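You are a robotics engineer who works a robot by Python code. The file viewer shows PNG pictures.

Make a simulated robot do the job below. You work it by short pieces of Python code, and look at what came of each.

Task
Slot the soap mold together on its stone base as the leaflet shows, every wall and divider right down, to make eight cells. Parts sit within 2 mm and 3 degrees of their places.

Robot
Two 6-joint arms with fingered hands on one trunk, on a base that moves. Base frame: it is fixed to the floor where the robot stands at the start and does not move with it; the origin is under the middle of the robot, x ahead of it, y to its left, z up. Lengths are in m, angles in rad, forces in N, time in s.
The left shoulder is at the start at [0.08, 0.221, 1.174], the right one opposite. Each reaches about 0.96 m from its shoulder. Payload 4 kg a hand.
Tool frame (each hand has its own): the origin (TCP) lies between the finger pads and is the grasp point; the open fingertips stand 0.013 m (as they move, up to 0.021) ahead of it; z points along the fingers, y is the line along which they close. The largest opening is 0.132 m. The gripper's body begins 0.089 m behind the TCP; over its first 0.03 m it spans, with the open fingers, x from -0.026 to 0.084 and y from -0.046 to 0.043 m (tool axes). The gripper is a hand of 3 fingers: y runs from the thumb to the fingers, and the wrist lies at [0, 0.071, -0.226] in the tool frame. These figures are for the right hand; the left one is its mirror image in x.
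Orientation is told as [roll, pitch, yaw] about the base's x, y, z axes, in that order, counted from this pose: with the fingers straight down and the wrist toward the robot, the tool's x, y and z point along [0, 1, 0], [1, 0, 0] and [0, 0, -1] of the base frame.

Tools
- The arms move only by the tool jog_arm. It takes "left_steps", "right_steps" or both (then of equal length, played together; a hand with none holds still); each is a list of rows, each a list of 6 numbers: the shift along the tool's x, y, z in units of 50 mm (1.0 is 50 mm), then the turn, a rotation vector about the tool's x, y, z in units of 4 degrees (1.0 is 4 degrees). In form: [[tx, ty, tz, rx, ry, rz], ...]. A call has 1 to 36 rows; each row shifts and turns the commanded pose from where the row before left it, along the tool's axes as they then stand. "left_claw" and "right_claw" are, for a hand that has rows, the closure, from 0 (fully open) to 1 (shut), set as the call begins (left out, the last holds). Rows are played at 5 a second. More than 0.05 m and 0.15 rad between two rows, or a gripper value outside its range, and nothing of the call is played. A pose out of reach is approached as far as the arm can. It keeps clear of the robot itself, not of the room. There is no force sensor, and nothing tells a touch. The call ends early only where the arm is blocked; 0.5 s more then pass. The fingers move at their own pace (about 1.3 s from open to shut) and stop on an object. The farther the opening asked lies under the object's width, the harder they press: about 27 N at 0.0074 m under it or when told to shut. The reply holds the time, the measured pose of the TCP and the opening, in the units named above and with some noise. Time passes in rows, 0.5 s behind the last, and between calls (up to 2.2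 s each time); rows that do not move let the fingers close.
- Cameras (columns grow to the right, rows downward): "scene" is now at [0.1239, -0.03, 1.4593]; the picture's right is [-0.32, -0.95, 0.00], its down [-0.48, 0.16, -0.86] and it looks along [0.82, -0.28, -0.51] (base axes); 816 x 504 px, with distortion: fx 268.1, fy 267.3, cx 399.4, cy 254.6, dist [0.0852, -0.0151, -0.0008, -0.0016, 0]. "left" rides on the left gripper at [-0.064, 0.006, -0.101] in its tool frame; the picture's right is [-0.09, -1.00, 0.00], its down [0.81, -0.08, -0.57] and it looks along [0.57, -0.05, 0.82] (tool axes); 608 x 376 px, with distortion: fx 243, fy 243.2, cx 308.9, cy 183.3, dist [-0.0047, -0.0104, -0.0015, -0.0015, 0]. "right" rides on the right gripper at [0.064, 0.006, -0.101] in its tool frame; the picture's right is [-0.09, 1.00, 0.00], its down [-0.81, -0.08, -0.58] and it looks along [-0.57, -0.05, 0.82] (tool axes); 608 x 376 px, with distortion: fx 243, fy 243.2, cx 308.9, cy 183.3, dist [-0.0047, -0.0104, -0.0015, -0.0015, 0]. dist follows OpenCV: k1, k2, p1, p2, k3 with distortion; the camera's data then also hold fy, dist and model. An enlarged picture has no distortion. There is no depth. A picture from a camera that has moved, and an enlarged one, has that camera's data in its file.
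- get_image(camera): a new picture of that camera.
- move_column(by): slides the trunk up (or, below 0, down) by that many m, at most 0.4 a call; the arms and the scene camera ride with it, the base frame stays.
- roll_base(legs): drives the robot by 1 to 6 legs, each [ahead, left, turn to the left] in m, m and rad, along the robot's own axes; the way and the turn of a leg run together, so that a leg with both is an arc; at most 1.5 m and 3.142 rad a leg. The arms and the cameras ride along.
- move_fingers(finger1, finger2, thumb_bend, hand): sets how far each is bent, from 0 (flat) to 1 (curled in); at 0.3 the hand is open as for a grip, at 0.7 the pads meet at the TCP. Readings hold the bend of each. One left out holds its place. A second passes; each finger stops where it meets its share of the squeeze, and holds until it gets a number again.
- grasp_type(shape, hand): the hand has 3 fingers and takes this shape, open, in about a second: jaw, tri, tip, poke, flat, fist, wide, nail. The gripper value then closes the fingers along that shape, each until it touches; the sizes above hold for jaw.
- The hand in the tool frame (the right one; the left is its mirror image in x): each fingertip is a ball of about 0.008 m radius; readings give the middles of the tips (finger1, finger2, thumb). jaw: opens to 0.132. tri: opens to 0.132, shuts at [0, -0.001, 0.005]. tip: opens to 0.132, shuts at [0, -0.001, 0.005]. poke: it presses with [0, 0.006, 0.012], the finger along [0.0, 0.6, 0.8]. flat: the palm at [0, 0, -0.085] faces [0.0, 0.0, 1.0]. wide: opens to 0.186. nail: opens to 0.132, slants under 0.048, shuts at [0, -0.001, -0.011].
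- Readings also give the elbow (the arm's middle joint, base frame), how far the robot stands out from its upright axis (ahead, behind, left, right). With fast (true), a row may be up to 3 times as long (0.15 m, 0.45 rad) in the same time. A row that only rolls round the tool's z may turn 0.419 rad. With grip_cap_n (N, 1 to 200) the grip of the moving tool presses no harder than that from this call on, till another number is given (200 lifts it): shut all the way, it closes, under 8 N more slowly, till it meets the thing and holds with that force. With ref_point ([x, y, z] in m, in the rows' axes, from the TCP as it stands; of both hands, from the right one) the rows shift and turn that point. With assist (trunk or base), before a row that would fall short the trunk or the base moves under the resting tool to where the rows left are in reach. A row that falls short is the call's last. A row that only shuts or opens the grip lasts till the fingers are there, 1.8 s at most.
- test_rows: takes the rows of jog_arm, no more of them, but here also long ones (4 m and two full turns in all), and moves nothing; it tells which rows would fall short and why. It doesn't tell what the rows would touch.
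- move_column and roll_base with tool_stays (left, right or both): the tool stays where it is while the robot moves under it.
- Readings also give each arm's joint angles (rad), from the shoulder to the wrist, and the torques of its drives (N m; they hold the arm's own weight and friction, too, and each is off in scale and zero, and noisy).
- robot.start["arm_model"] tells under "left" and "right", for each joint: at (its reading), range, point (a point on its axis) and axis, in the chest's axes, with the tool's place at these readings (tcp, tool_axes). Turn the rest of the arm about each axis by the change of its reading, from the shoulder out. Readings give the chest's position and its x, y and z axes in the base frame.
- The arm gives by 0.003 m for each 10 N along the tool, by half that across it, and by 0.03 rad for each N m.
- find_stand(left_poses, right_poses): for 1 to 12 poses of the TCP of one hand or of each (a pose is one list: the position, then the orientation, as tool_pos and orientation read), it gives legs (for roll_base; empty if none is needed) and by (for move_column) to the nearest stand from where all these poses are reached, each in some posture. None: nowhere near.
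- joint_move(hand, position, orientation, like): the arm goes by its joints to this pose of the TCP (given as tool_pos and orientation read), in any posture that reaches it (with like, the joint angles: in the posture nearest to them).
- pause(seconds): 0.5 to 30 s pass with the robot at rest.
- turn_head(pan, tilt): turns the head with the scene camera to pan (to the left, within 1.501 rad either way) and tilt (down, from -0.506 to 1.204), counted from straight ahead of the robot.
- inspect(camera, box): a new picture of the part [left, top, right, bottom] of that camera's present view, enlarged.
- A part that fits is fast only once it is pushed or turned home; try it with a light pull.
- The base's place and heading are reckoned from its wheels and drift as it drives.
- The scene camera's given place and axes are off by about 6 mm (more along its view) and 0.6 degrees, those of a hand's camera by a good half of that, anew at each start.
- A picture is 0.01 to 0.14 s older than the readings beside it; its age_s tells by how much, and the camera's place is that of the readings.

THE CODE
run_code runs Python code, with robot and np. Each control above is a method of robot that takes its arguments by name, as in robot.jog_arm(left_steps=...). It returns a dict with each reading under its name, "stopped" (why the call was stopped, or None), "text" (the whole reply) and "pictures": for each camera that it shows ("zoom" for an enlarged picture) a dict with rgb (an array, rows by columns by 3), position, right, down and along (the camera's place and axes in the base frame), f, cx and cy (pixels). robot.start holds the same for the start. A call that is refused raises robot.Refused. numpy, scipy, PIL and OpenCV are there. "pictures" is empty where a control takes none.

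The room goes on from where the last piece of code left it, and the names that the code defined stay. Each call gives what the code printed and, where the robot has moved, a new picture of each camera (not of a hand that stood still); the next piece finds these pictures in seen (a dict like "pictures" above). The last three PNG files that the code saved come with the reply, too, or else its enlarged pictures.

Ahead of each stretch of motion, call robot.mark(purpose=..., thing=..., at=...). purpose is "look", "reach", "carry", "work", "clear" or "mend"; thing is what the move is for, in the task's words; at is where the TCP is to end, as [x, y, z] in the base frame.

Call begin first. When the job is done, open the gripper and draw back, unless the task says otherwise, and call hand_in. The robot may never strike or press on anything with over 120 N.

Request:
begin()

```text
The code runs in /workdir/runs/start0.
time_s: 0.0
left_tool_pos: [0.4501, 0.6005, 0.8966]
left_orientation: [0.842, -0.625, -0.29]
left_finger_gap: 0.1319
left_shape: jaw
left_bend: [0.3, 0.3, 0.3]
left_fingertips: [[-0.012, 0.074, 0.0052], [0.0117, 0.0737, 0.0049], [0.0003, -0.0751, 0.0042]]
left_joint angles: [0.665, 0.236, 0.0, 2.231, -0.593, -1.988, -0.794]
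left_joint torques: [0.06, 11.67, -0.34, 5.98, -0.26, 0.53, 0.14]
left_elbow: [0.1768, 0.2975, 0.8194]
right_tool_pos: [0.2554, -0.2263, 1.2275]
right_orientation: [-0.001, -0.001, -0.001]
right_finger_gap: 0.1319
right_shape: jaw
right_bend: [0.3, 0.3, 0.3]
right_fingertips: [[0.0123, 0.0738, 0.0053], [-0.0122, 0.0746, 0.005], [-0.0004, -0.0751, 0.0036]]
right_joint angles: [0.021, 1.367, 0.0, 2.283, 0.014, 1.939, -0.012]
right_joint torques: [-1.89, 15.6, -0.58, -2.83, -0.19, -0.19, -0.22]
right_elbow: [0.4574, -0.2276, 1.1337]
trunk travel left (down, up): [-0.427, 0.413]
robot x, y, heading: [-0.0009, 0.0023, -0.001]
stands out: [0.527, 0.29, 0.634, 0.293]
chest position: [0.0028, 0.0017, 1.1736]
chest axes: [[1.0, 0.0, -0.0024], [0.0, 1.0, -0.0006], [0.0024, 0.0006, 1.0]]
head pan, tilt: [-0.33, 0.527]
at 0 s; pictures: scene, right, left
```

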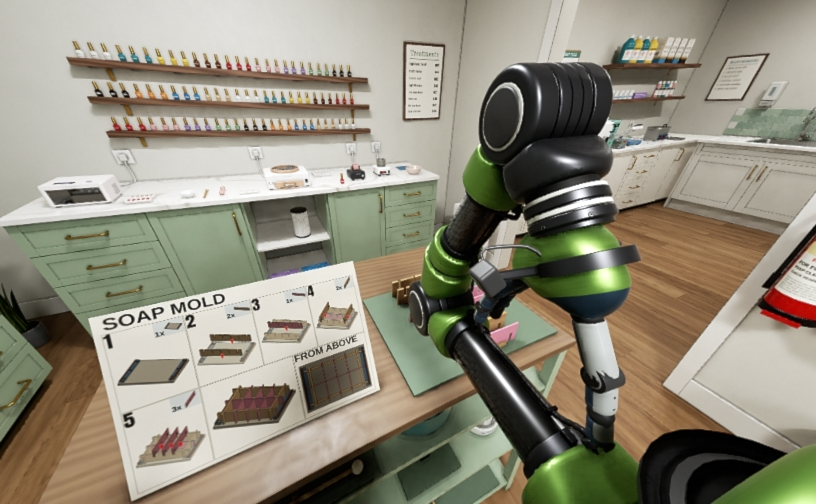

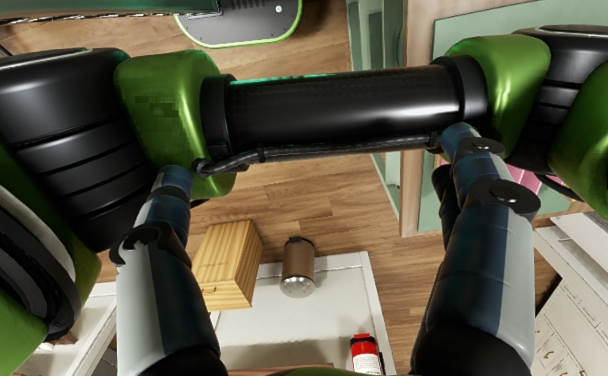

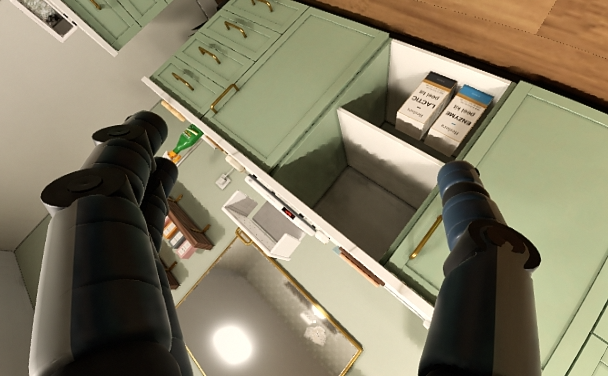

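```python
from PIL import Image
def save(p,name):
    Image.fromarray(p['rgb'].astype(np.uint8)).save(name)
r=robot.inspect(camera='scene',box=[80,250,390,504])
print(r['text']); save(r['pictures']['zoom'],'a.png')
r=robot.inspect(camera='scene',box=[190,345,380,450])
save(r['pictures']['zoom'],'b.png')
r=robot.inspect(camera='scene',box=[350,250,570,410])
save(r['pictures']['zoom'],'c.png')
print(robot.start.keys()); print(robot.start['arm_model'])
```

```text
2.08 times; it has an f, cx and cy of its own
dict_keys(['stopped', 'text', 'time_s', 'left_tool_pos', 'left_orientation', 'left_finger_gap', 'left_shape', 'left_bend', 'left_fingertips', 'left_joint angles', 'left_joint torques', 'left_elbow', 'right_tool_pos', 'right_orientation', 'right_finger_gap', 'right_shape', 'right_bend', 'right_fingertips', 'right_joint angles', 'right_joint torques', 'right_elbow', 'trunk travel left (down, up)', 'robot x, y, heading', 'stands out', 'chest position', 'chest axes', 'head pan, tilt', 'pictures', 'arm_model'])
{'left': {'at': [0.6641, 0.23544, 0.0, 2.22966, -0.59359, -1.98706, -0.79412], 'range': [[-1.8675, 1.8675], [-1.15192, 2.16421], [0.0, 0.0], [0.03491, 2.56563], [-2.86234, 2.86234], [-2.00713, 2.00713], [-3.00197, 3.00197]], 'point': [[0.0769, 0.2201, 0.1041], [0.0771, 0.2201, 0.0005], [0.0981, 0.2364, -0.1089], [0.1759, 0.297, -0.355], [0.253, 0.3575, -0.2932], [0.3672, 0.4471, -0.1116], [0.3639, 0.4899, -0.1668]], 'axis': [[-0.0024, -0.0006, 1.0], [0.6164, -0.7874, 0.0011], [0.0, 0.0, 0.0], [0.6164, -0.7874, 0.0011], [-0.4911, -0.3854, -0.7812], [0.8552, -0.3838, -0.3482], [0.0471, -0.6116, 0.7898]], 'slides': [False, False, False, False, False, False, False], 'tcp': [0.4452, 0.5998, -0.2743], 'tool_axes': [[-0.2314, 0.7624, 0.6043], [0.7747, -0.2313, 0.5885], [0.5885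, 0.6043, -0.5371]]}, 'right': {'at': [0.02182, 1.36694, 0.0, 2.28289, 0.01449, 1.93976, -0.01169], 'range': [[-1.8675, 1.8675], [-1.15192, 2.16421], [0.0, 0.0], [0.03491, 2.56563], [-2.86234, 2.86234], [-2.00713, 2.00713], [-3.00197, 3.00197]], 'point': [[0.0769, -0.2216, 0.1038], [0.0771, -0.2215, 0.0002], [0.1873, -0.2239, -0.0223], [0.452, -0.2296, -0.0377], [0.4317, -0.2293, 0.0764], [0.318, -0.2269, 0.2793], [0.2734, -0.2269, 0.2253]], 'axis': [[0.0024, 0.0006, -1.0], [-0.0218, -0.9998, -0.0006], [0.0, 0.0, 0.0], [-0.0218, -0.9998, -0.0006], [-0.4886, 0.0101, 0.8725], [-0.0091, -0.9999, 0.0064], [-0.6375, 0.0009, -0.7704]], 'slides': [False, False, False, False, False, False, False], 'tcp': [0.2489, -0.2267, 0.0532], 'tool_axes': [[0.0002, 1.0, 0.001], [1.0, -0.0002, 0.0069], [0.0069, 0.001, -1.0]]}}
at 0 s; pictures: a.png, b.png, c.png
```

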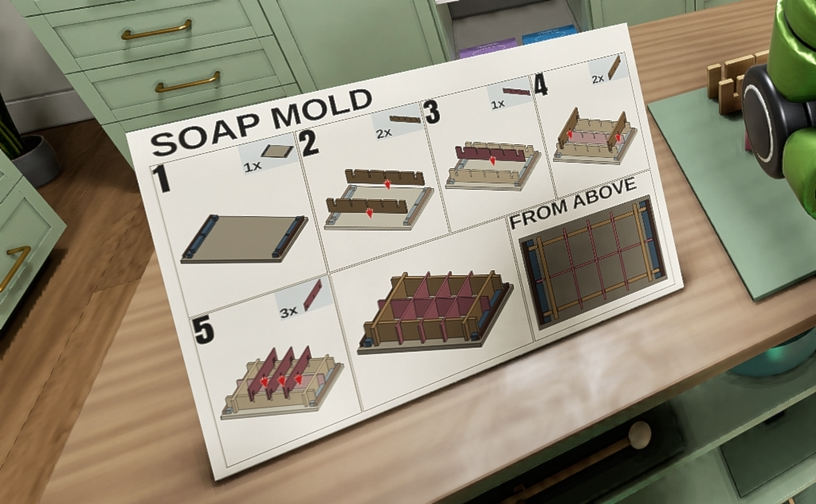

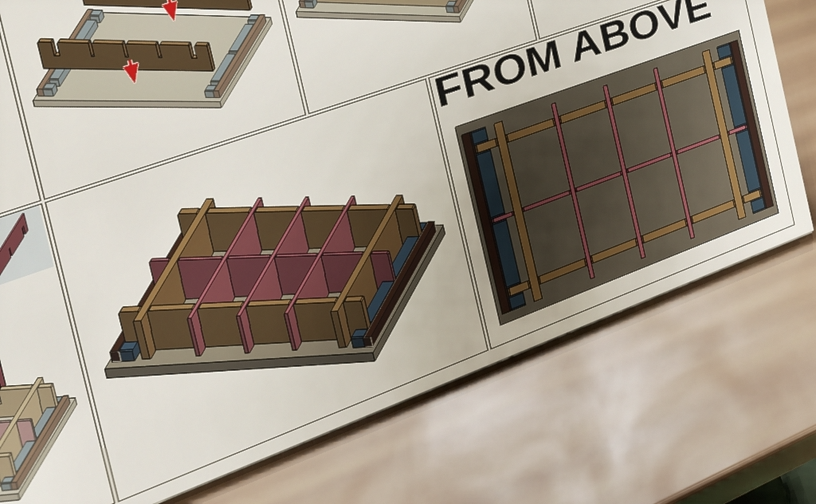

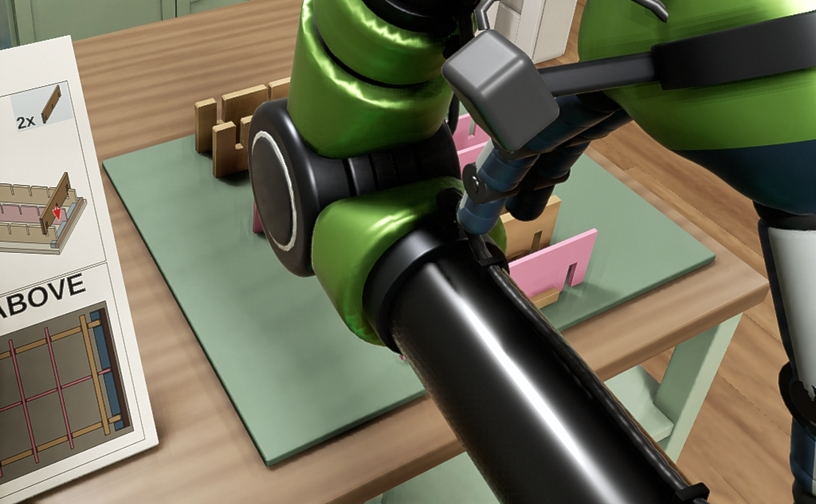

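```python
r=robot.inspect(camera='scene',box=[105,315,265,405]); save(r['pictures']['zoom'],'a.png')
r=robot.inspect(camera='scene',box=[245,275,375,355]); save(r['pictures']['zoom'],'b.png')
r=robot.inspect(camera='scene',box=[115,385,305,485]); save(r['pictures']['zoom'],'c.png')
```

```text
at 0 s; pictures: a.png, b.png, c.png
```

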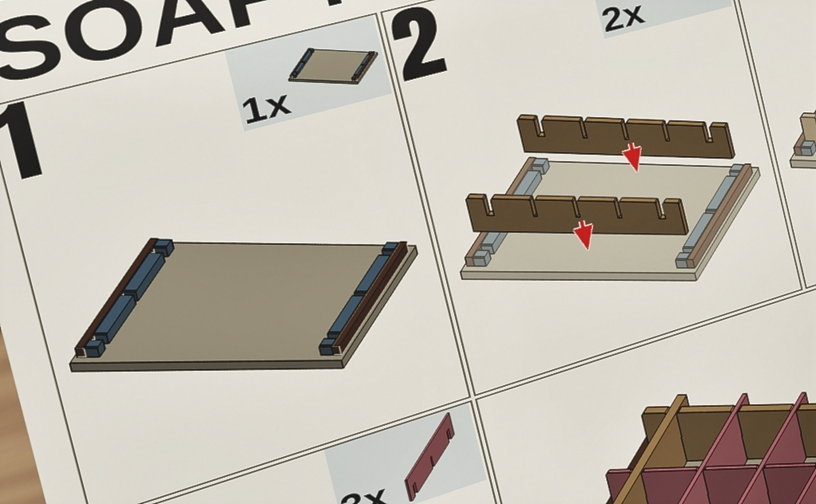

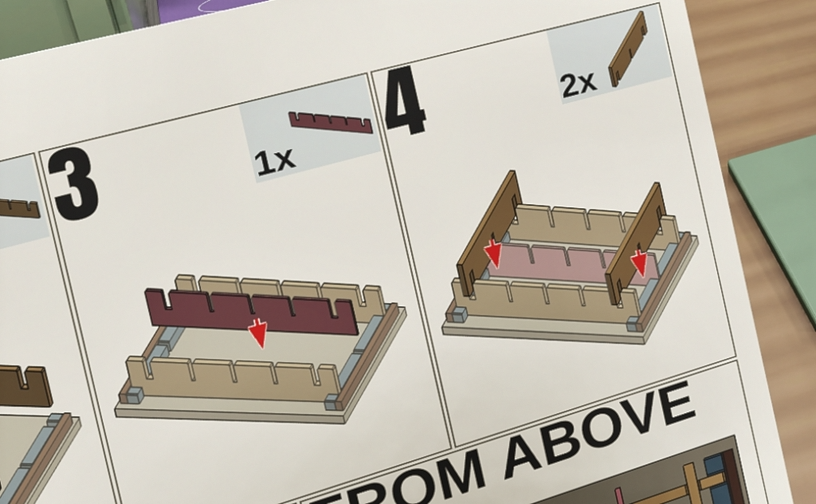

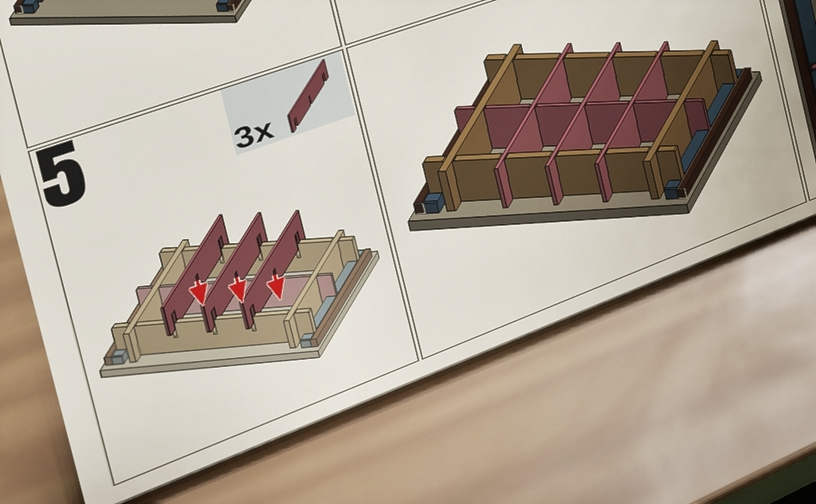

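```python
import cv2
from scipy.spatial.transform import Rotation as Rot
np.set_printoptions(precision=4,suppress=True,linewidth=160)
S=robot.start
for k,p in S['pictures'].items(): print(k,{a:b for a,b in p.items() if a!='rgb'})
def camR(p): return np.array([p['right'],p['down'],p['along']],float).T
def Kof(p): return np.array([[p['f'],0,p['cx']],[0,p.get('fy',p['f']),p['cy']],[0,0,1.]])
def Dof(p): return np.array(p.get('dist',[0,0,0,0,0]) if p.get('dist') is not None else [0]*5,float)
def ray(p,u,v):
    n=cv2.undistortPointsIter(np.array([[[u,v]]],float),Kof(p),Dof(p),None,None,(3,50,1e-9))[0,0]
    d=camR(p)@np.array([n[0],n[1],1.]); return np.array(p['position'],float),d/np.linalg.norm(d)
def onz(p,u,v,z):
    o,d=ray(p,u,v); return o+d*(z-o[2])/d[2]
def proj(p,X):
    X=np.atleast_2d(np.array(X,float)); c=(X-np.array(p['position']))@camR(p)
    return cv2.projectPoints(c,np.zeros(3),np.zeros(3),Kof(p),Dof(p))[0][:,0]
def tri(obs):
    A=np.zeros((3,3));b=np.zeros(3)
    rs=[ray(*o) for o in obs]
    for o,d in rs:
        M=np.eye(3)-np.outer(d,d);A+=M;b+=M@o
    X=np.linalg.solve(A,b)
    return X,[np.linalg.norm(np.cross(X-o,d)) for o,d in rs]
P=S['pictures']
print(tri([(P['scene'],576,340),(P['right'],403,236)]))
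print(tri([(P['scene'],559,331),(P['right'],420,231)]))
r=robot.inspect(camera='right',box=[380,0,608,260]); save(r['pictures']['zoom'],'a.png')
```

```text
scene {'position': array([ 0.1239, -0.03  ,  1.4593]), 'right': array([-0.3235, -0.9462,  0.0013]), 'down': array([-0.4782,  0.1623, -0.8631]), 'along': array([ 0.8165, -0.2799, -0.505 ]), 'f': 268.1, 'cx': 399.4, 'cy': 254.6, 'fy': 267.3, 'dist': array([ 0.0852, -0.0151, -0.0008, -0.0016,  0.    ]), 'model': 'radial', 'age_s': 0.02}
right {'position': array([ 0.2617, -0.1599,  1.3266]), 'right': array([ 0.9957, -0.0932,  0.0027]), 'down': array([-0.0778, -0.8146,  0.5747]), 'along': array([-0.0514, -0.5725, -0.8184]), 'f': 243.0, 'cx': 308.9, 'cy': 183.3, 'fy': 243.2, 'dist': array([-0.0047, -0.0104, -0.0015, -0.0015,  0.    ]), 'model': 'radial', 'age_s': 0.025}
left {'position': array([0.4109, 0.4898, 0.9145]), 'right': array([-0.7531,  0.157 , -0.6389]), 'down': array([-0.5828,  0.2914,  0.7586]), 'along': array([ 0.3052,  0.9436, -0.128 ]), 'f': 243.0, 'cx': 308.9, 'cy': 183.3, 'fy': 243.2, 'dist': array([-0.0047, -0.0104, -0.0015, -0.0015,  0.    ]), 'model': 'radial', 'age_s': 0.027}
(array([ 0.4384, -0.5955,  0.9393]), [np.float64(0.002862434810246548), np.float64(0.002862434810246692)])
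(array([ 0.4755, -0.5844,  0.9368]), [np.float64(0.0036760754661647405), np.float64(0.0036760754661647496)])
at 0 s; pictures: a.png
```

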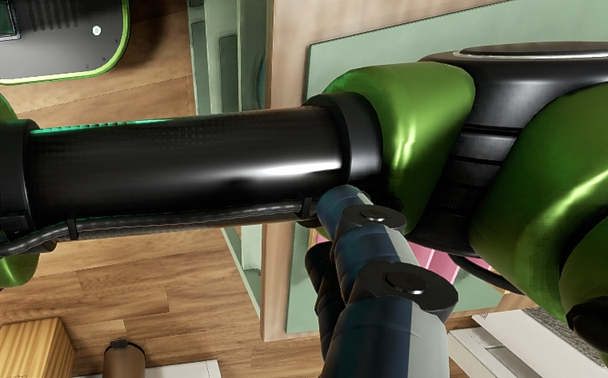

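```python
p=P['scene']
for n,uv in dict(mat_nl=(415,396),mat_fl=(364,298),mat_nr=(559,331),tab_nr=(576,340),leaf_bl=(132,500),leaf_br=(380,389),wall=(397,306),pink=(516,337),tabfar=(355,262),tabl=(90,400),tabnear=(330,457)).items():
    print(n,onz(p,*uv,0.93))
```

```text
mat_nl [ 0.4296 -0.169   0.93  ]
mat_fl [ 0.7655 -0.1361  0.93  ]
mat_nr [ 0.4772 -0.5865  0.93  ]
tab_nr [ 0.4419 -0.6015  0.93  ]
leaf_bl [0.4291 0.2776 0.93  ]
leaf_br [ 0.467  -0.1057  0.93  ]
wall [ 0.6983 -0.2198  0.93  ]
pink [ 0.4931 -0.4688  0.93  ]
tabfar [ 0.981  -0.1493  0.93  ]
tabl [0.6428 0.4218 0.93  ]
tabnear [0.381  0.0034 0.93  ]
at 0 s; pictures: none, as the robot has not moved
```

```python
from scipy.optimize import least_squares
AM=S['arm_model']
R0=np.array([[0,1,0],[1,0,0],[0,0,-1.]]).T
def ori2R(o): return Rot.from_euler('xyz',o).as_matrix()@R0
def R2ori(R): return Rot.from_matrix(R@R0.T).as_euler('xyz')
def fk(h,q,chest,Rc=np.eye(3),pts=False):
    m=AM[h];R=np.eye(3);t=np.zeros(3);J=[]
    for i in range(7):
        pt=np.array(m['point'][i]);J.append(chest+Rc@(R@pt+t))
        if i==2: continue
        a=np.array(m['axis'][i]);a=a/np.linalg.norm(a)
        Ri=Rot.from_rotvec(a*(q[i]-m['at'][i])).as_matrix()
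        t=t+R@(pt-Ri@pt);R=R@Ri
    T=chest+Rc@(R@np.array(m['tcp'])+t);Rt=Rc@R@np.array(m['tool_axes']).T
    return (T,Rt,np.array(J)) if pts else (T,Rt)
def ik(h,T,Rt,chest,q0,Rc=np.eye(3)):
    idx=[0,1,3,4,5,6];rg=np.array(AM[h]['range'])[idx]
    def f(x):
        q=np.zeros(7);q[idx]=x;a,b=fk(h,q,chest,Rc)
        return np.r_[a-T,0.3*Rot.from_matrix(b@Rt.T).as_rotvec()]
    s=least_squares(f,np.clip(np.array(q0)[idx],rg[:,0]+1e-3,rg[:,1]-1e-3),bounds=(rg[:,0],rg[:,1]))
    q=np.zeros(7);q[idx]=s.x
    return q,np.linalg.norm(s.fun)
def allik(h,T,Rt,chest,Rc=np.eye(3)):
    out=[]
    for q5,q6 in [(0,-1),(0,1),(1.5,1),(-1.5,1),(1.5,-1),(-1.5,-1),(2.7,1),(-2.7,1)]:
        for q7 in (-2,0,2):
            q,e=ik(h,T,Rt,chest,[0,0.6,0,1.2,q5,q6,q7],Rc)
            if e<1e-3 and not any(np.abs(q-o).max()<0.05 for o in out): out.append(q)
    return out
print(fk('left',S['left_joint angles'],np.array(S['chest position'])),ori2R(S['left_orientation']))
for dz in (0.15,0.3):
  for yaw in (0,-90,180,90):
    ch=np.array([0,0,1.174+dz])
    for q in allik('right',np.array([0.6,-0.35,0.98]),ori2R([0,0,np.radians(yaw+6)]),ch):
        print(dz,yaw,q,fk('right',q,ch,pts=True)[2][3])
print(onz(p,665,385,0),onz(p,790,440,0))
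```

```text
(array([0.4477, 0.6017, 0.9   ]), array([[-0.2329,  0.7741,  0.5887],
       [ 0.7622, -0.2307,  0.6049],
       [ 0.604 ,  0.5896, -0.5362]])) [[-0.2278  0.7771  0.5867]
 [ 0.763  -0.2319  0.6034]
 [ 0.605   0.5851 -0.5401]]
0.15 180 [ 0.2919  0.4413  0.      1.8717  0.2508 -1.6539  2.8515] [ 0.2641 -0.2772  1.0017]
0.15 90 [ 0.1126  0.5428  0.      1.6947 -0.7413 -1.9456 -2.1751] [ 0.3025 -0.2467  1.0232]
0.15 90 [0.1125 0.5431 0.     1.6946 2.4003 1.9457 0.9666] [ 0.3026 -0.2467  1.0233]
0.3 180 [ 0.2923  0.2726  0.      1.6472  0.2619 -1.2734  2.7515] [ 0.2096 -0.2608  1.1236]
0.3 90 [ 0.1128  0.3956  0.      1.4657 -0.6826 -1.659  -1.9236] [ 0.2563 -0.2415  1.1432]
0.3 90 [0.1127 0.396  0.     1.4656 2.4591 1.6592 1.2181] [ 0.2564 -0.2415  1.1433]
[ 0.6084 -1.7904  0.    ] [ 0.2494 -2.0204  0.    ]
at 0 s; pictures: none, as the robot has not moved
```

```python
robot.mark(purpose='reach',thing='long wall',at=[0.255,-0.226,1.56])
r=robot.move_column(by=0.33); print(r['text'])
```

```text
time_s: 4.7
left_tool_pos: [0.4494, 0.6008, 1.2257]
left_orientation: [0.839, -0.624, -0.287]
left_finger_gap: 0.1319
left_shape: jaw
left_bend: [0.3, 0.3, 0.3]
left_fingertips: [[-0.012, 0.074, 0.0052], [0.0117, 0.0737, 0.0049], [0.0003, -0.0751, 0.0042]]
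left_joint angles: [0.665, 0.239, 0.0, 2.232, -0.595, -1.993, -0.799]
left_joint torques: [0.52, 12.22, -0.34, 6.33, -0.22, 0.46, 0.09]
left_elbow: [0.1782, 0.297, 1.1431]
right_tool_pos: [0.2551, -0.2236, 1.5564]
right_orientation: [-0.001, 0.0, -0.001]
right_finger_gap: 0.1319
right_shape: jaw
right_bend: [0.3, 0.3, 0.3]
right_fingertips: [[0.0123, 0.0738, 0.0053], [-0.0122, 0.0746, 0.005], [-0.0004, -0.0751, 0.0036]]
right_joint angles: [0.019, 1.374, 0.0, 2.278, 0.014, 1.937, -0.01]
right_joint torques: [-2.15, 16.15, -0.74, -2.61, -0.14, -0.31, -0.26]
right_elbow: [0.4534, -0.228, 1.4649]
trunk travel left (down, up): [-0.757, 0.083]
robot x, y, heading: [-0.0009, 0.0023, -0.001]
stands out: [0.529, 0.29, 0.634, 0.293]
chest position: [0.0043, 0.0024, 1.5008]
chest axes: [[1.0, 0.0, -0.0027], [0.0, 1.0, -0.0007], [0.0027, 0.0007, 1.0]]
head pan, tilt: [-0.33, 0.527]
at 5 s; pictures: scene, right, left
```

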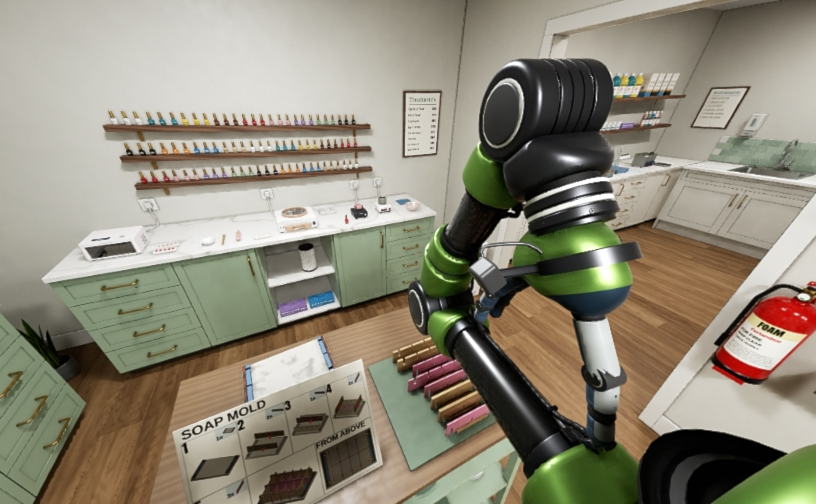

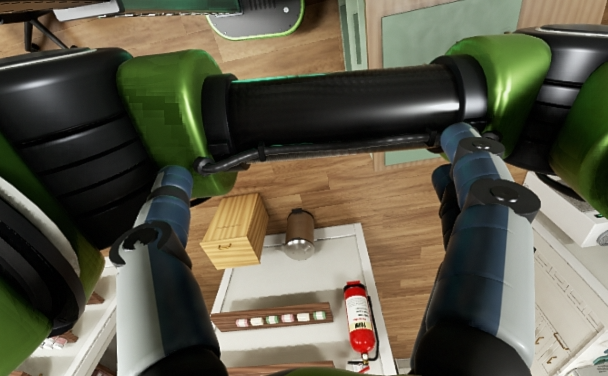

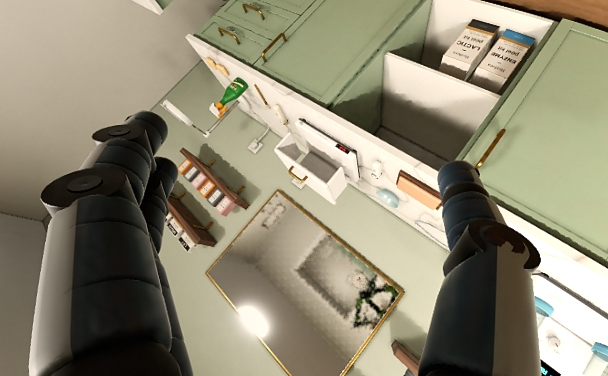

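```python
P1=seen
r=robot.inspect(camera='scene',box=[220,320,370,410]); zb=r['pictures']['zoom']; save(zb,'a.png')
r=robot.inspect(camera='scene',box=[355,325,545,455]); zp=r['pictures']['zoom']; save(zp,'b.png')
p=seen['scene']
for n,uv in dict(b1=(243,367),b2=(324,336),b3=(334,368),b4=(246,402),mat_nl=(413,469),mat_fl=(368,366),tfl=(181,382),tnl=(150,503),tfar=(400,308),leaf_br=(383,462)).items():
    print(n,onz(p,*uv,0.93))
print('leaf top r',tri([(P['scene'],353,262),(p,362,359)]))
print('leaf top l',tri([(P['scene'],89,319),(p,171,432)]))
print('leaf br',tri([(P['scene'],380,389),(p,383,462)]))
print('mat nl',tri([(P['scene'],415,396),(p,413,469)]))
print('mat fl',tri([(P['scene'],364,298),(p,368,366)]))
```

```text
b1 [0.9298 0.2872 0.93  ]
b2 [0.9788 0.005  0.93  ]
b3 [ 0.8127 -0.016   0.93  ]
b4 [0.7846 0.2579 0.93  ]
mat_nl [ 0.4421 -0.1778  0.93  ]
mat_fl [ 0.7796 -0.1336  0.93  ]
tfl [0.9378 0.4673 0.93  ]
tnl [0.597  0.4268 0.93  ]
tfar [ 1.0363 -0.3456  0.93  ]
leaf_br [ 0.4821 -0.1075  0.93  ]
leaf top r (array([ 0.6512, -0.0983,  1.1346]), [np.float64(0.0005876128620242008), np.float64(0.0005876128620242668)])
leaf top l (array([0.6113, 0.3259, 1.1357]), [np.float64(0.001524629951683567), np.float64(0.001524629951683541)])
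leaf br (array([ 0.5084, -0.114 ,  0.8664]), [np.float64(0.0007629610979530164), np.float64(0.0007629610979530553)])
mat nl (array([ 0.4671, -0.1878,  0.864 ]), [np.float64(0.0015399748130052189), np.float64(0.0015399748130052113)])
mat fl (array([ 0.8014, -0.1396,  0.9008]), [np.float64(0.0024472677100446294), np.float64(0.0024472677100445075)])
at 5 s; pictures: a.png, b.png
```

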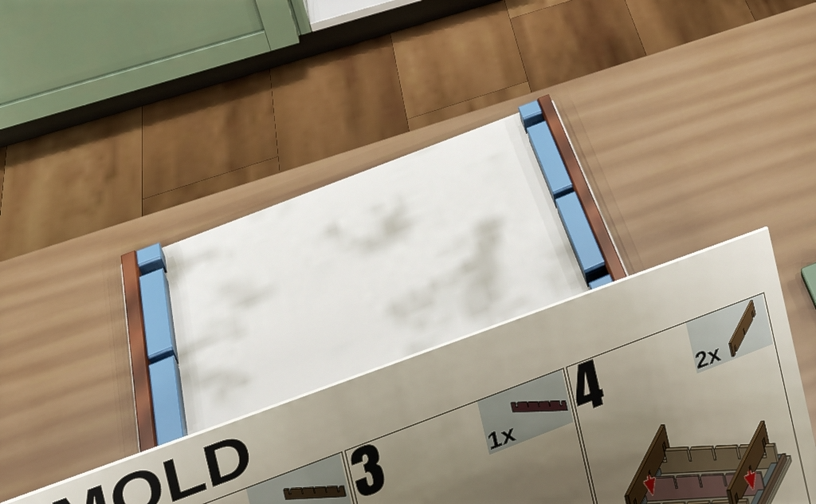

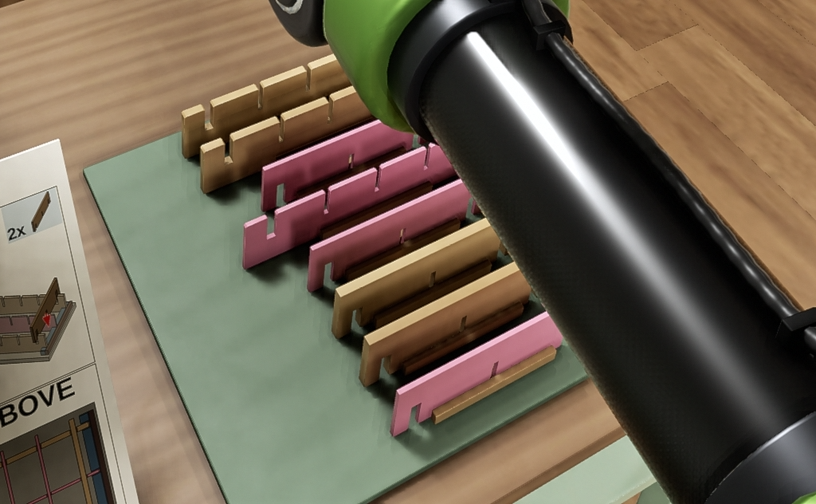

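```python
p=P1['scene'];p0=P['scene']
for n,uv in dict(cab_l=(120,373),cab_m=(275,330),cab_r=(429,283),leftcab=(85,402),leftcab2=(35,500),pot=(68,378),wall_r=(640,420),wall_r2=(770,460),backcab=(650,228),door=(500,262)).items():
    print(n,onz(p,*uv,0.0))
print('counter fl',tri([(p0,0,220),(p,41,279)]))
print('counter fr',tri([(p0,439,176),(p,436,213)]))
r=robot.inspect(camera='scene',box=[0,250,408,504]); save(r['pictures']['zoom'],'a.png')
r=robot.inspect(camera='scene',box=[340,130,816,504]); save(r['pictures']['zoom'],'b.png')
r=robot.inspect(camera='right',box=[150,0,608,376]); save(r['pictures']['zoom'],'c.png')
pr=P1['right']
for n,uv in dict(w1=(360,224),w2=(220,243),bin=(300,212),box=(262,195),base=(305,20),base2=(250,42)).items():
    print(n,onz(pr,*uv,0.0))
print('tab corner',tri([(P['right'],403,236),(pr,374,168)]))
print('mat corner',tri([(P['right'],420,231),(pr,385,165)]))
print('mat corner2',tri([(P['right'],435,20),(pr,382,18)]))
```

```text
cab_l [2.0561 1.4214 0.    ]
cab_m [2.121  0.4345 0.    ]
cab_r [ 2.3112 -1.1289  0.    ]
leftcab [1.8695 1.5156 0.    ]
leftcab2 [1.3204 1.4415 0.    ]
pot [2.131  1.7228 0.    ]
wall_r [ 0.6    -1.7764  0.    ]
wall_r2 [ 0.2515 -2.2177  0.    ]
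backcab [ 2.5511 -4.8203  0.    ]
door [ 2.4347 -2.1501  0.    ]
counter fl (array([1.926 , 1.3206, 0.896 ]), [np.float64(0.009549241765863843), np.float64(0.009549241765863843)])
counter fr (array([ 2.1768, -1.082 ,  0.8869]), [np.float64(0.0007304130071260111), np.float64(0.0007304130071256926)])
w1 [ 0.5918 -1.8342 -0.    ]
w2 [-0.807  -1.9711 -0.    ]
bin [ 0.0434 -1.6306  0.    ]
box [-0.2607 -1.406   0.    ]
base [ 0.2369 -0.193   0.    ]
base2 [-0.0987 -0.2712  0.    ]
tab corner (array([ 0.4557, -0.6424,  0.9022]), [np.float64(0.0015170243031779756), np.float64(0.0015170243031778587)])
mat corner (array([ 0.498 , -0.6364,  0.8958]), [np.float64(0.0031843352163102145), np.float64(0.003184335216310199)])
mat corner2 (array([ 0.452 , -0.1873,  0.888 ]), [np.float64(0.001696642664691291), np.float64(0.0016966426646912584)])
at 5 s; pictures: a.png, b.png, c.png
```

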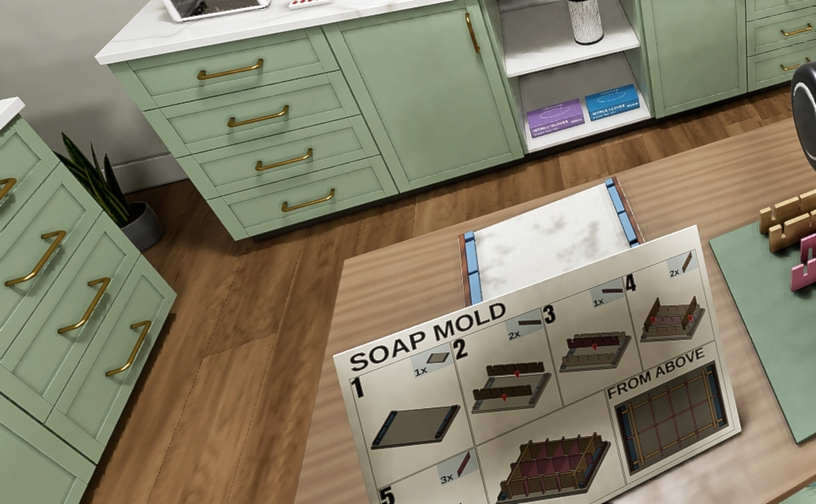

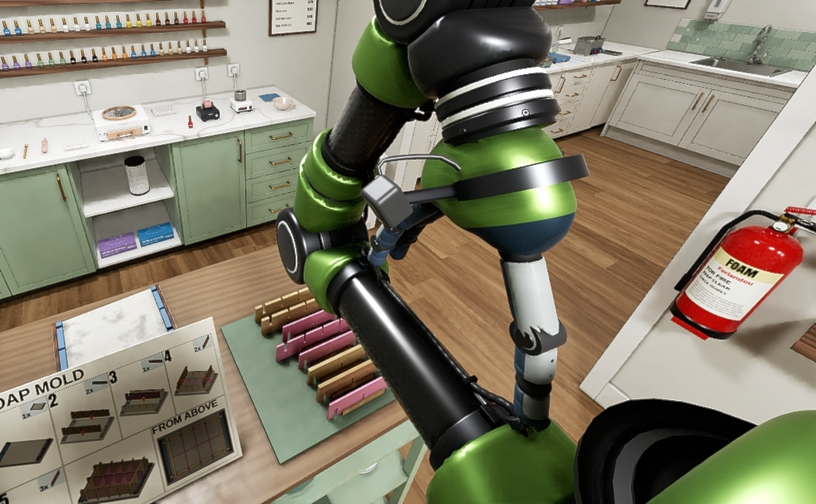

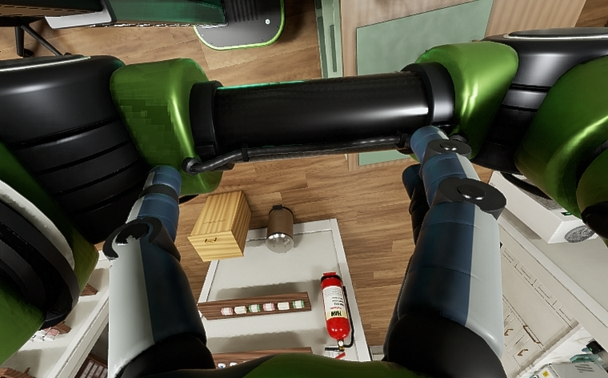

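```python
zt=0.888
for n,uv in dict(tfl=(181,382),tl2=(150,503),tfar=(400,308),tfar2=(290,345),mat_nl=(413,469),mat_fl=(368,366)).items():
    print(n,onz(p,*uv,zt))
for n,uv in dict(tnear=(330,457),tnear2=(240,498),tnr=(576,340)).items(): print(n,onz(p0,*uv,zt))
print('base')
for uv in [(122,255),(547,95),(158,355),(563,193),(595,277),(150,268),(533,122)]: print(onz(zb,*uv,zt+0.03))
print('parts')
for uv in [(182,110),(201,147),(262,170),(244,226),(309,250),(334,293),(363,339),(396,394),(555,313),(340,55)]: print(onz(zp,*uv,zt+0.052))
for uv in [(185,158),(205,192),(265,210),(247,268),(312,292),(337,338),(366,385),(396,436)]: print(onz(zp,*uv,zt+0.005))
m=AM['right'];pt=np.array(m['point']);print(pt)
q=np.array([0,1.57,0,0.035,0,-0.9,2.9]);T,R_,J=fk('right',q,np.zeros(3),pts=True);print(J,T)
for q4 in (0.035,0.2,0.4,0.6):
    q[3]=q4;J=fk('right',q,np.zeros(3),pts=True)[2];print(q4,np.linalg.norm(J[5]-J[1]))
```

```text
tfl [0.9777 0.4917 0.888 ]
tl2 [0.6201 0.4492 0.888 ]
tfar [ 1.081  -0.3611  0.888 ]
tfar2 [1.0186 0.1417 0.888 ]
mat_nl [ 0.4577 -0.185   0.888 ]
mat_fl [ 0.8117 -0.1387  0.888 ]
tnear [0.4014 0.0061 0.888 ]
tnear2 [0.3953 0.1458 0.888 ]
tnr [ 0.4672 -0.6468  0.888 ]
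base
[0.944  0.2942 0.918 ]
[0.9963 0.0121 0.918 ]
[0.8556 0.2628 0.918 ]
[0.9007 0.0098 0.918 ]
[ 0.8246 -0.0034  0.918 ]
[0.9268 0.2753 0.918 ]
[0.973  0.0243 0.918 ]
parts
[ 0.8038 -0.2355  0.94  ]
[ 0.7581 -0.2394  0.94  ]
[ 0.717  -0.2838  0.94  ]
[ 0.6699 -0.2489  0.94  ]
[ 0.6313 -0.2929  0.94  ]
[ 0.59   -0.2971  0.94  ]
[ 0.5484 -0.3029  0.94  ]
[ 0.5029 -0.3082  0.94  ]
[ 0.5178 -0.4574  0.94  ]
[ 0.8174 -0.4076  0.94  ]
[ 0.7863 -0.2325  0.893 ]
[ 0.7448 -0.2388  0.893 ]
[ 0.7091 -0.285   0.893 ]
[ 0.6612 -0.2494  0.893 ]
[ 0.6227 -0.2945  0.893 ]
[ 0.5796 -0.2981  0.893 ]
[ 0.5378 -0.3042  0.893 ]
[ 0.4961 -0.3093  0.893 ]
[[ 0.0769 -0.2216  0.1038]
 [ 0.0771 -0.2215  0.0002]
 [ 0.1873 -0.2239 -0.0223]
 [ 0.452  -0.2296 -0.0377]
 [ 0.4317 -0.2293  0.0764]
 [ 0.318  -0.2269  0.2793]
 [ 0.2734 -0.2269  0.2253]]
[[ 0.0769 -0.2216  0.1038]
 [ 0.0771 -0.2215  0.0002]
 [ 0.1896 -0.2215  0.0004]
 [ 0.452  -0.2215  0.0387]
 [ 0.5628 -0.2215  0.0047]
 [ 0.7953 -0.2215  0.0133]
 [ 0.8408 -0.2215 -0.0399]] [ 0.8701 -0.2432 -0.2099]
0.035 0.7182710450137829
0.2 0.7210553490003061
0.4 0.7178686797073186
0.6 0.7075243852449361
at 5 s; pictures: none, as the robot has not moved
```

```python
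import time
from PIL import ImageDraw
def overlay(p,lines,name=None,scale=1,col=(255,0,0)):
    im=Image.fromarray(p['rgb'].astype(np.uint8))
    if scale!=1: im=im.resize((int(im.width*scale),int(im.height*scale)),Image.LANCZOS)
    d=ImageDraw.Draw(im)
    for L in lines:
        L=np.array(L,float)
        pts=np.concatenate([np.linspace(L[i],L[i+1],12) for i in range(len(L)-1)]) if len(L)>1 else L
        c=(pts-np.array(p['position']))@camR(p); ok=(c[:,2]>0.01)&(np.hypot(c[:,0],c[:,1])/np.maximum(c[:,2],1e-6)<1.8)
        uv=(proj(p,pts)+0.5)*scale-0.5
        if len(L)==1:
            u,v=uv[0]; d.ellipse([u-3,v-3,u+3,v+3],outline=col)
        for i in range(len(uv)-1):
            if ok[i] and ok[i+1]: d.line([tuple(uv[i]),tuple(uv[i+1])],fill=col,width=1)
    if name: im.save(name)
    return im
def foot(x,y,h,a=0.29,b=0.27,z=0):
    c,s=np.cos(h),np.sin(h)
    return [[x+c*u-s*v,y+s*u+c*v,z] for u,v in [(a,b),(a,-b),(-a,-b),(-a,b),(a,b)]]
L=[foot(0,0,0),foot(0.05,-0.85,0.1),foot(0.35,-1.1,0.1),foot(0.9,-1.1,0.1),foot(1.4,-1.0,0.8),foot(1.48,-0.4,2.1)]
overlay(P1['scene'],L,'a.png',1.5); overlay(P1['right'],L,'b.png',2); overlay(P['right'],L,'c.png',2)
print(tri([(P['right'],279,10),(pr,283,10)]))
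```

```text
(array([ 0.0036, -0.1151, -1.3628]), [np.float64(0.00014738239720925807), np.float64(0.000147382397209296)])
at 5 s; pictures: a.png, b.png, c.png
```

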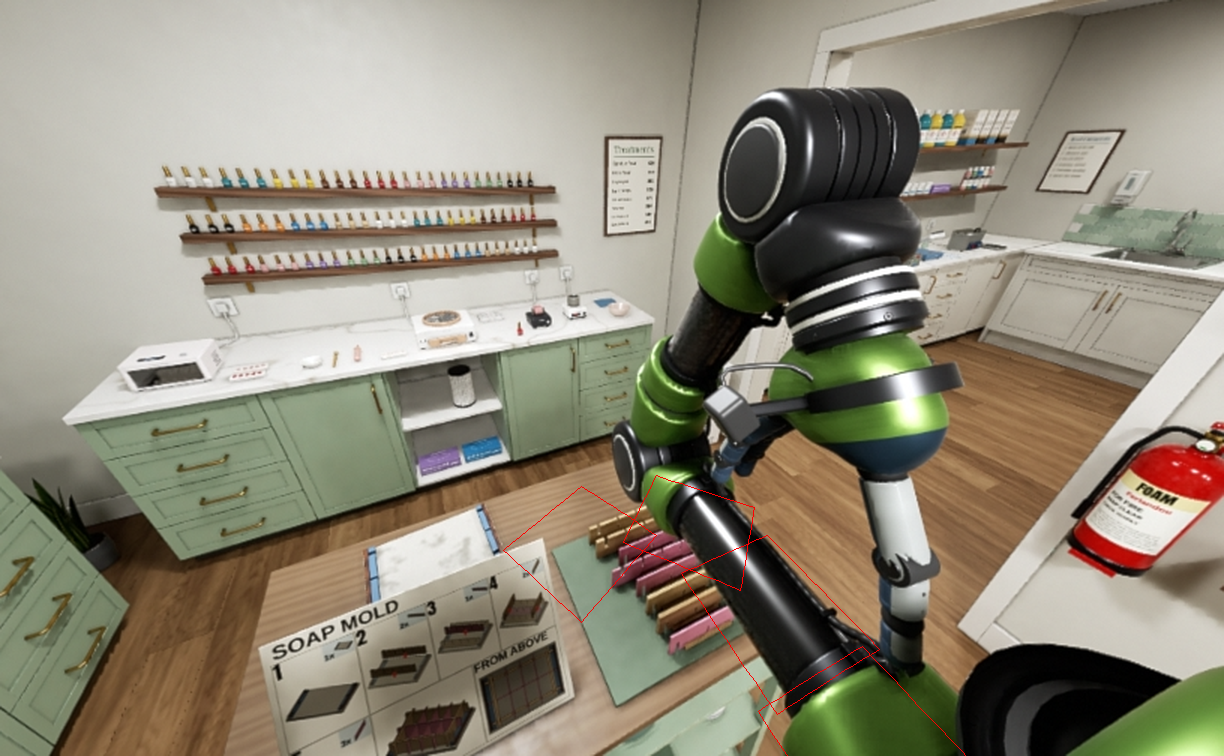

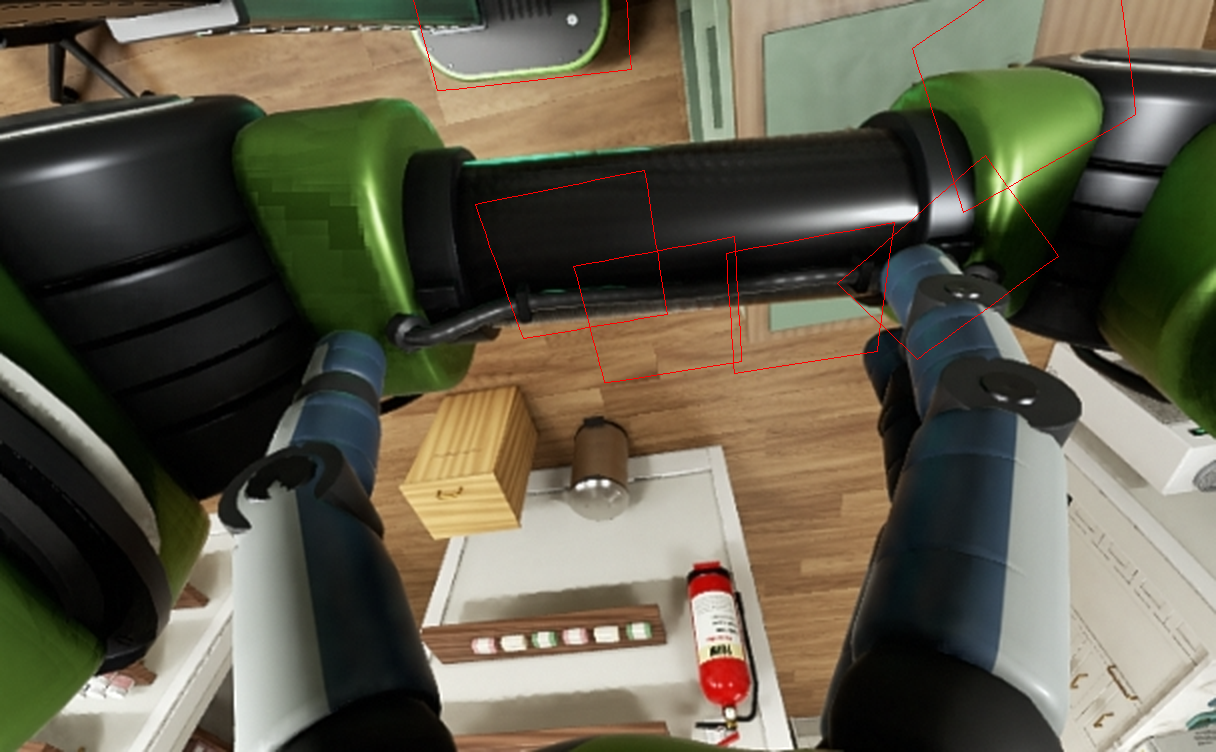

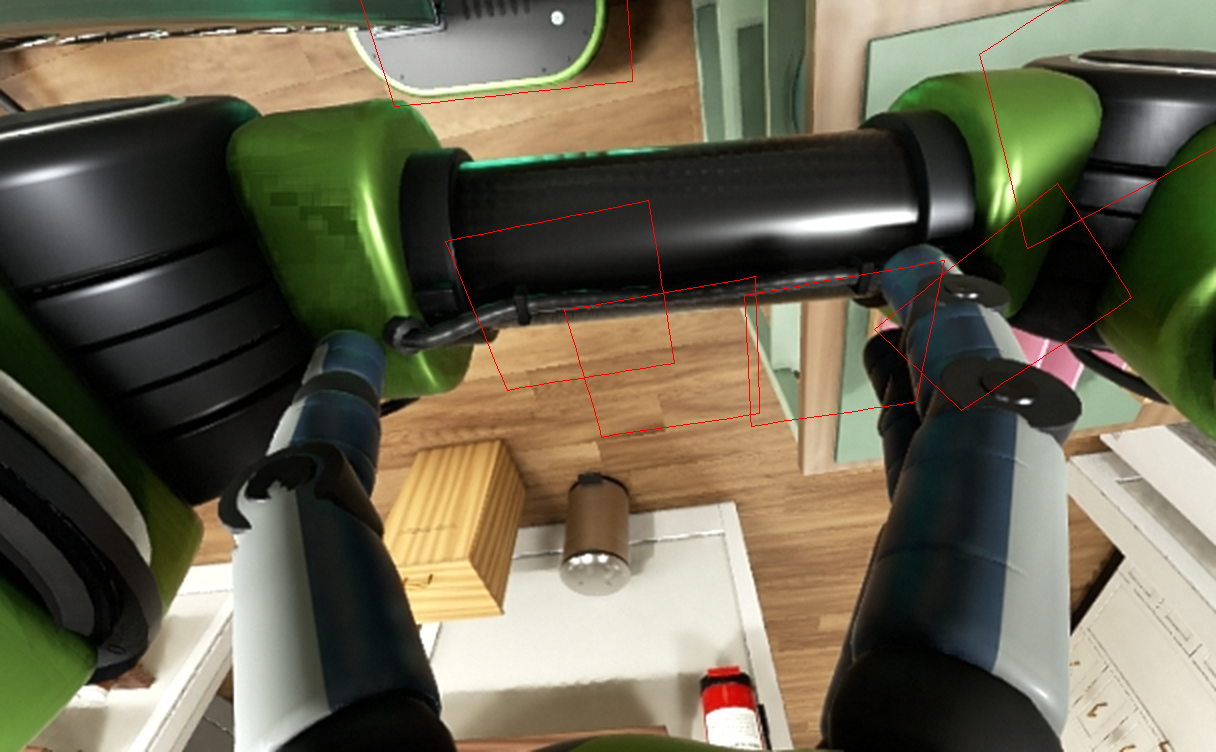

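```python
print(tri([(P['right'],279,8.5),(pr,286,10)]))
for uv in [(303,5),(265,42),(215,47),(174,15)]: print(onz(P['right'],*uv,0.2))
robot.mark(purpose='look',thing='the way round the table',at=[0.45,0.6,1.226])
r=robot.turn_head(pan=-1.1,tilt=0.95)
overlay(r['pictures']['scene'],L,'a.png',1.5)
```

```text
(array([ 0.1458, -0.1367,  0.1171]), [np.float64(0.0019428309012172315), np.float64(0.0019428309012172677)])
[ 0.2456 -0.1343  0.2   ]
[ 0.0802 -0.2405  0.2   ]
[-0.1256 -0.2387  0.2   ]
[-0.2487 -0.1175  0.2   ]
Traceback (most recent call last):
  File "code11", line 6, in <module>
    overlay(r['pictures']['scene'],L,'a.png',1.5)
            ~~~~~~~~~~~~~^^^^^^^^^
KeyError: 'scene'
at 6 s; pictures: scene
```

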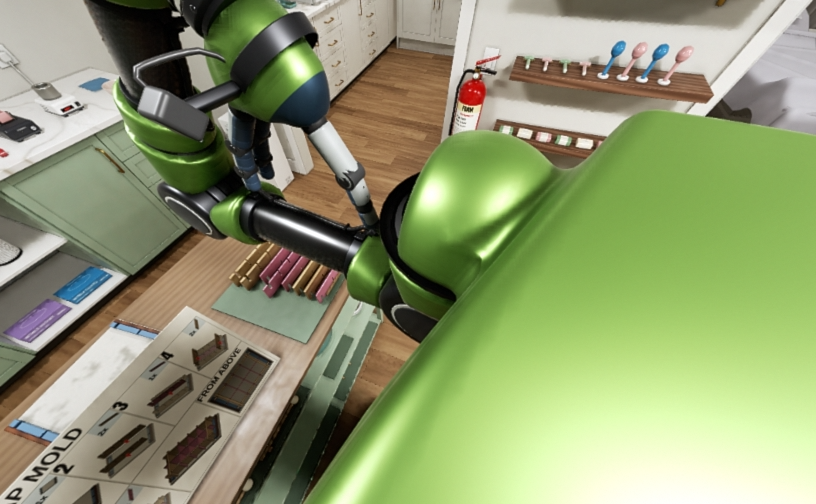

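```python
robot.mark(purpose='reach',thing='far side of the table, for the stone base and the walls',at=[0.45,0.1,1.226])
robot.turn_head(pan=0.25,tilt=0.85)
r=robot.roll_base(legs=[[0.03,-0.5,0.0]]); print(r['text'])
```

```text
time_s: 11.7
left_tool_pos: [0.4792, 0.1096, 1.2277]
left_orientation: [0.841, -0.623, -0.286]
left_finger_gap: 0.1319
left_shape: jaw
left_bend: [0.3, 0.3, 0.3]
left_fingertips: [[-0.012, 0.074, 0.0052], [0.0117, 0.0737, 0.0049], [0.0003, -0.0751, 0.0042]]
left_joint angles: [0.665, 0.241, 0.0, 2.232, -0.595, -1.995, -0.801]
left_joint torques: [0.09, 11.73, -0.44, 5.77, -0.27, 0.56, 0.14]
left_elbow: [0.2102, -0.1933, 1.1453]
right_tool_pos: [0.2869, -0.7178, 1.5556]
right_orientation: [-0.001, 0.0, 0.003]
right_finger_gap: 0.1319
right_shape: jaw
right_bend: [0.3, 0.3, 0.3]
right_fingertips: [[0.0123, 0.0738, 0.0053], [-0.0122, 0.0746, 0.005], [-0.0004, -0.0751, 0.0036]]
right_joint angles: [0.023, 1.375, 0.0, 2.278, 0.016, 1.937, -0.01]
right_joint torques: [-2.52, 15.56, 0.01, -2.5, -0.26, -0.21, -0.27]
right_elbow: [0.4861, -0.7215, 1.4638]
trunk travel left (down, up): [-0.754, 0.086]
robot x, y, heading: [0.0275, -0.4955, 0.005]
stands out: [0.529, 0.29, 0.633, 0.295]
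chest position: [0.0352, -0.4929, 1.5013]
chest axes: [[1.0, 0.003, -0.0025], [-0.003, 1.0, 0.0003], [0.0025, -0.0003, 1.0]]
head pan, tilt: [0.251, 0.85]
at 12 s; pictures: scene, right, left
```

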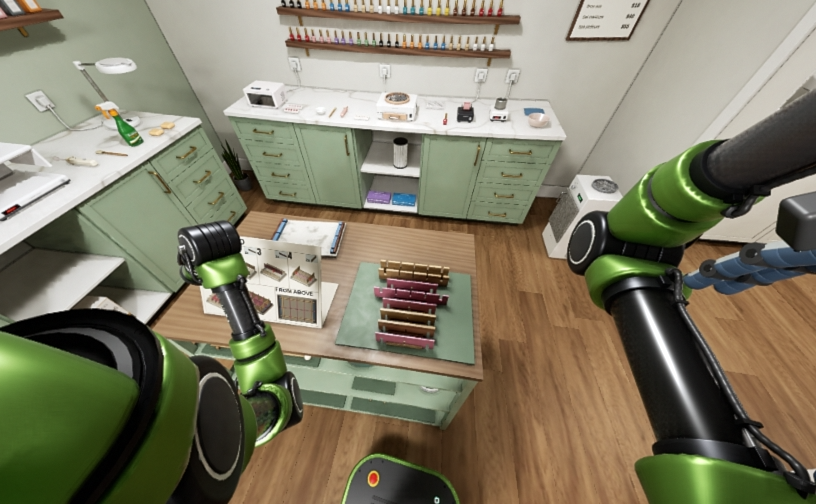

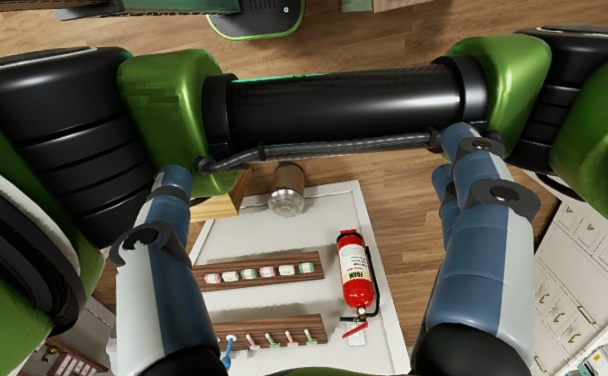

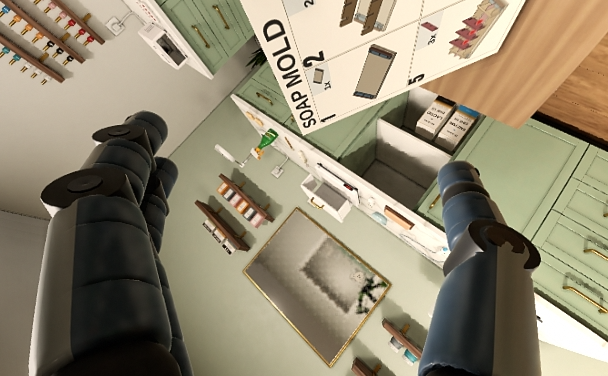

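```python
P2=seen
def zoom(cam,box,name=None):
    z=robot.inspect(camera=cam,box=[float(b) for b in box])['pictures']['zoom']
    if name: save(z,name)
    return z
z2p=zoom('scene',[335,255,485,355],'a.png')
z2b=zoom('scene',[240,195,376,279],'b.png')
z2l=zoom('scene',[250,260,386,344],'c.png')
p2=P2['scene']
for n,uv in dict(tfr=(474,234),tnr=(482,380),tfl=(251,211)).items(): print(n,onz(p2,*uv,zt))
for n,uv in dict(pur1=(542,240),pur2=(552,258),cab=(520,225),cab2=(260,203),leg=(443,428)).items(): print(n,onz(p2,*uv,0))
print(tri([(p2,482,380),(P['right'],403,236),(pr,374,168),(p0,576,340)]))
print(tri([(p2,251,211),(p,181,382)]))
print(tri([(p2,360,262),(p,368,366),(p0,364,298)]))
```

```text
tfr [ 1.0891 -0.5801  0.888 ]
tnr [ 0.4572 -0.6472  0.888 ]
tfl [0.9744 0.4905 0.888 ]
pur1 [ 2.1212 -1.2767 -0.    ]
pur2 [ 1.9178 -1.3382  0.    ]
cab [ 2.2811 -1.0972  0.    ]
cab2 [1.9555 1.4632 0.    ]
leg [ 0.4746 -0.6312  0.    ]
(array([ 0.4583, -0.6448,  0.8958]), [np.float64(0.0037715392100462473), np.float64(0.0029052621567462415), np.float64(0.003168941420587521), np.float64(0.00715870849383198)])
(array([0.9758, 0.4911, 0.8883]), [np.float64(0.0011904366686928528), np.float64(0.0011904366686927082)])
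(array([ 0.7887, -0.1379,  0.9106]), [np.float64(0.004621516193457419), np.float64(0.005037444156930674), np.float64(0.002003603428389905)])
at 12 s; pictures: a.png, b.png, c.png
```

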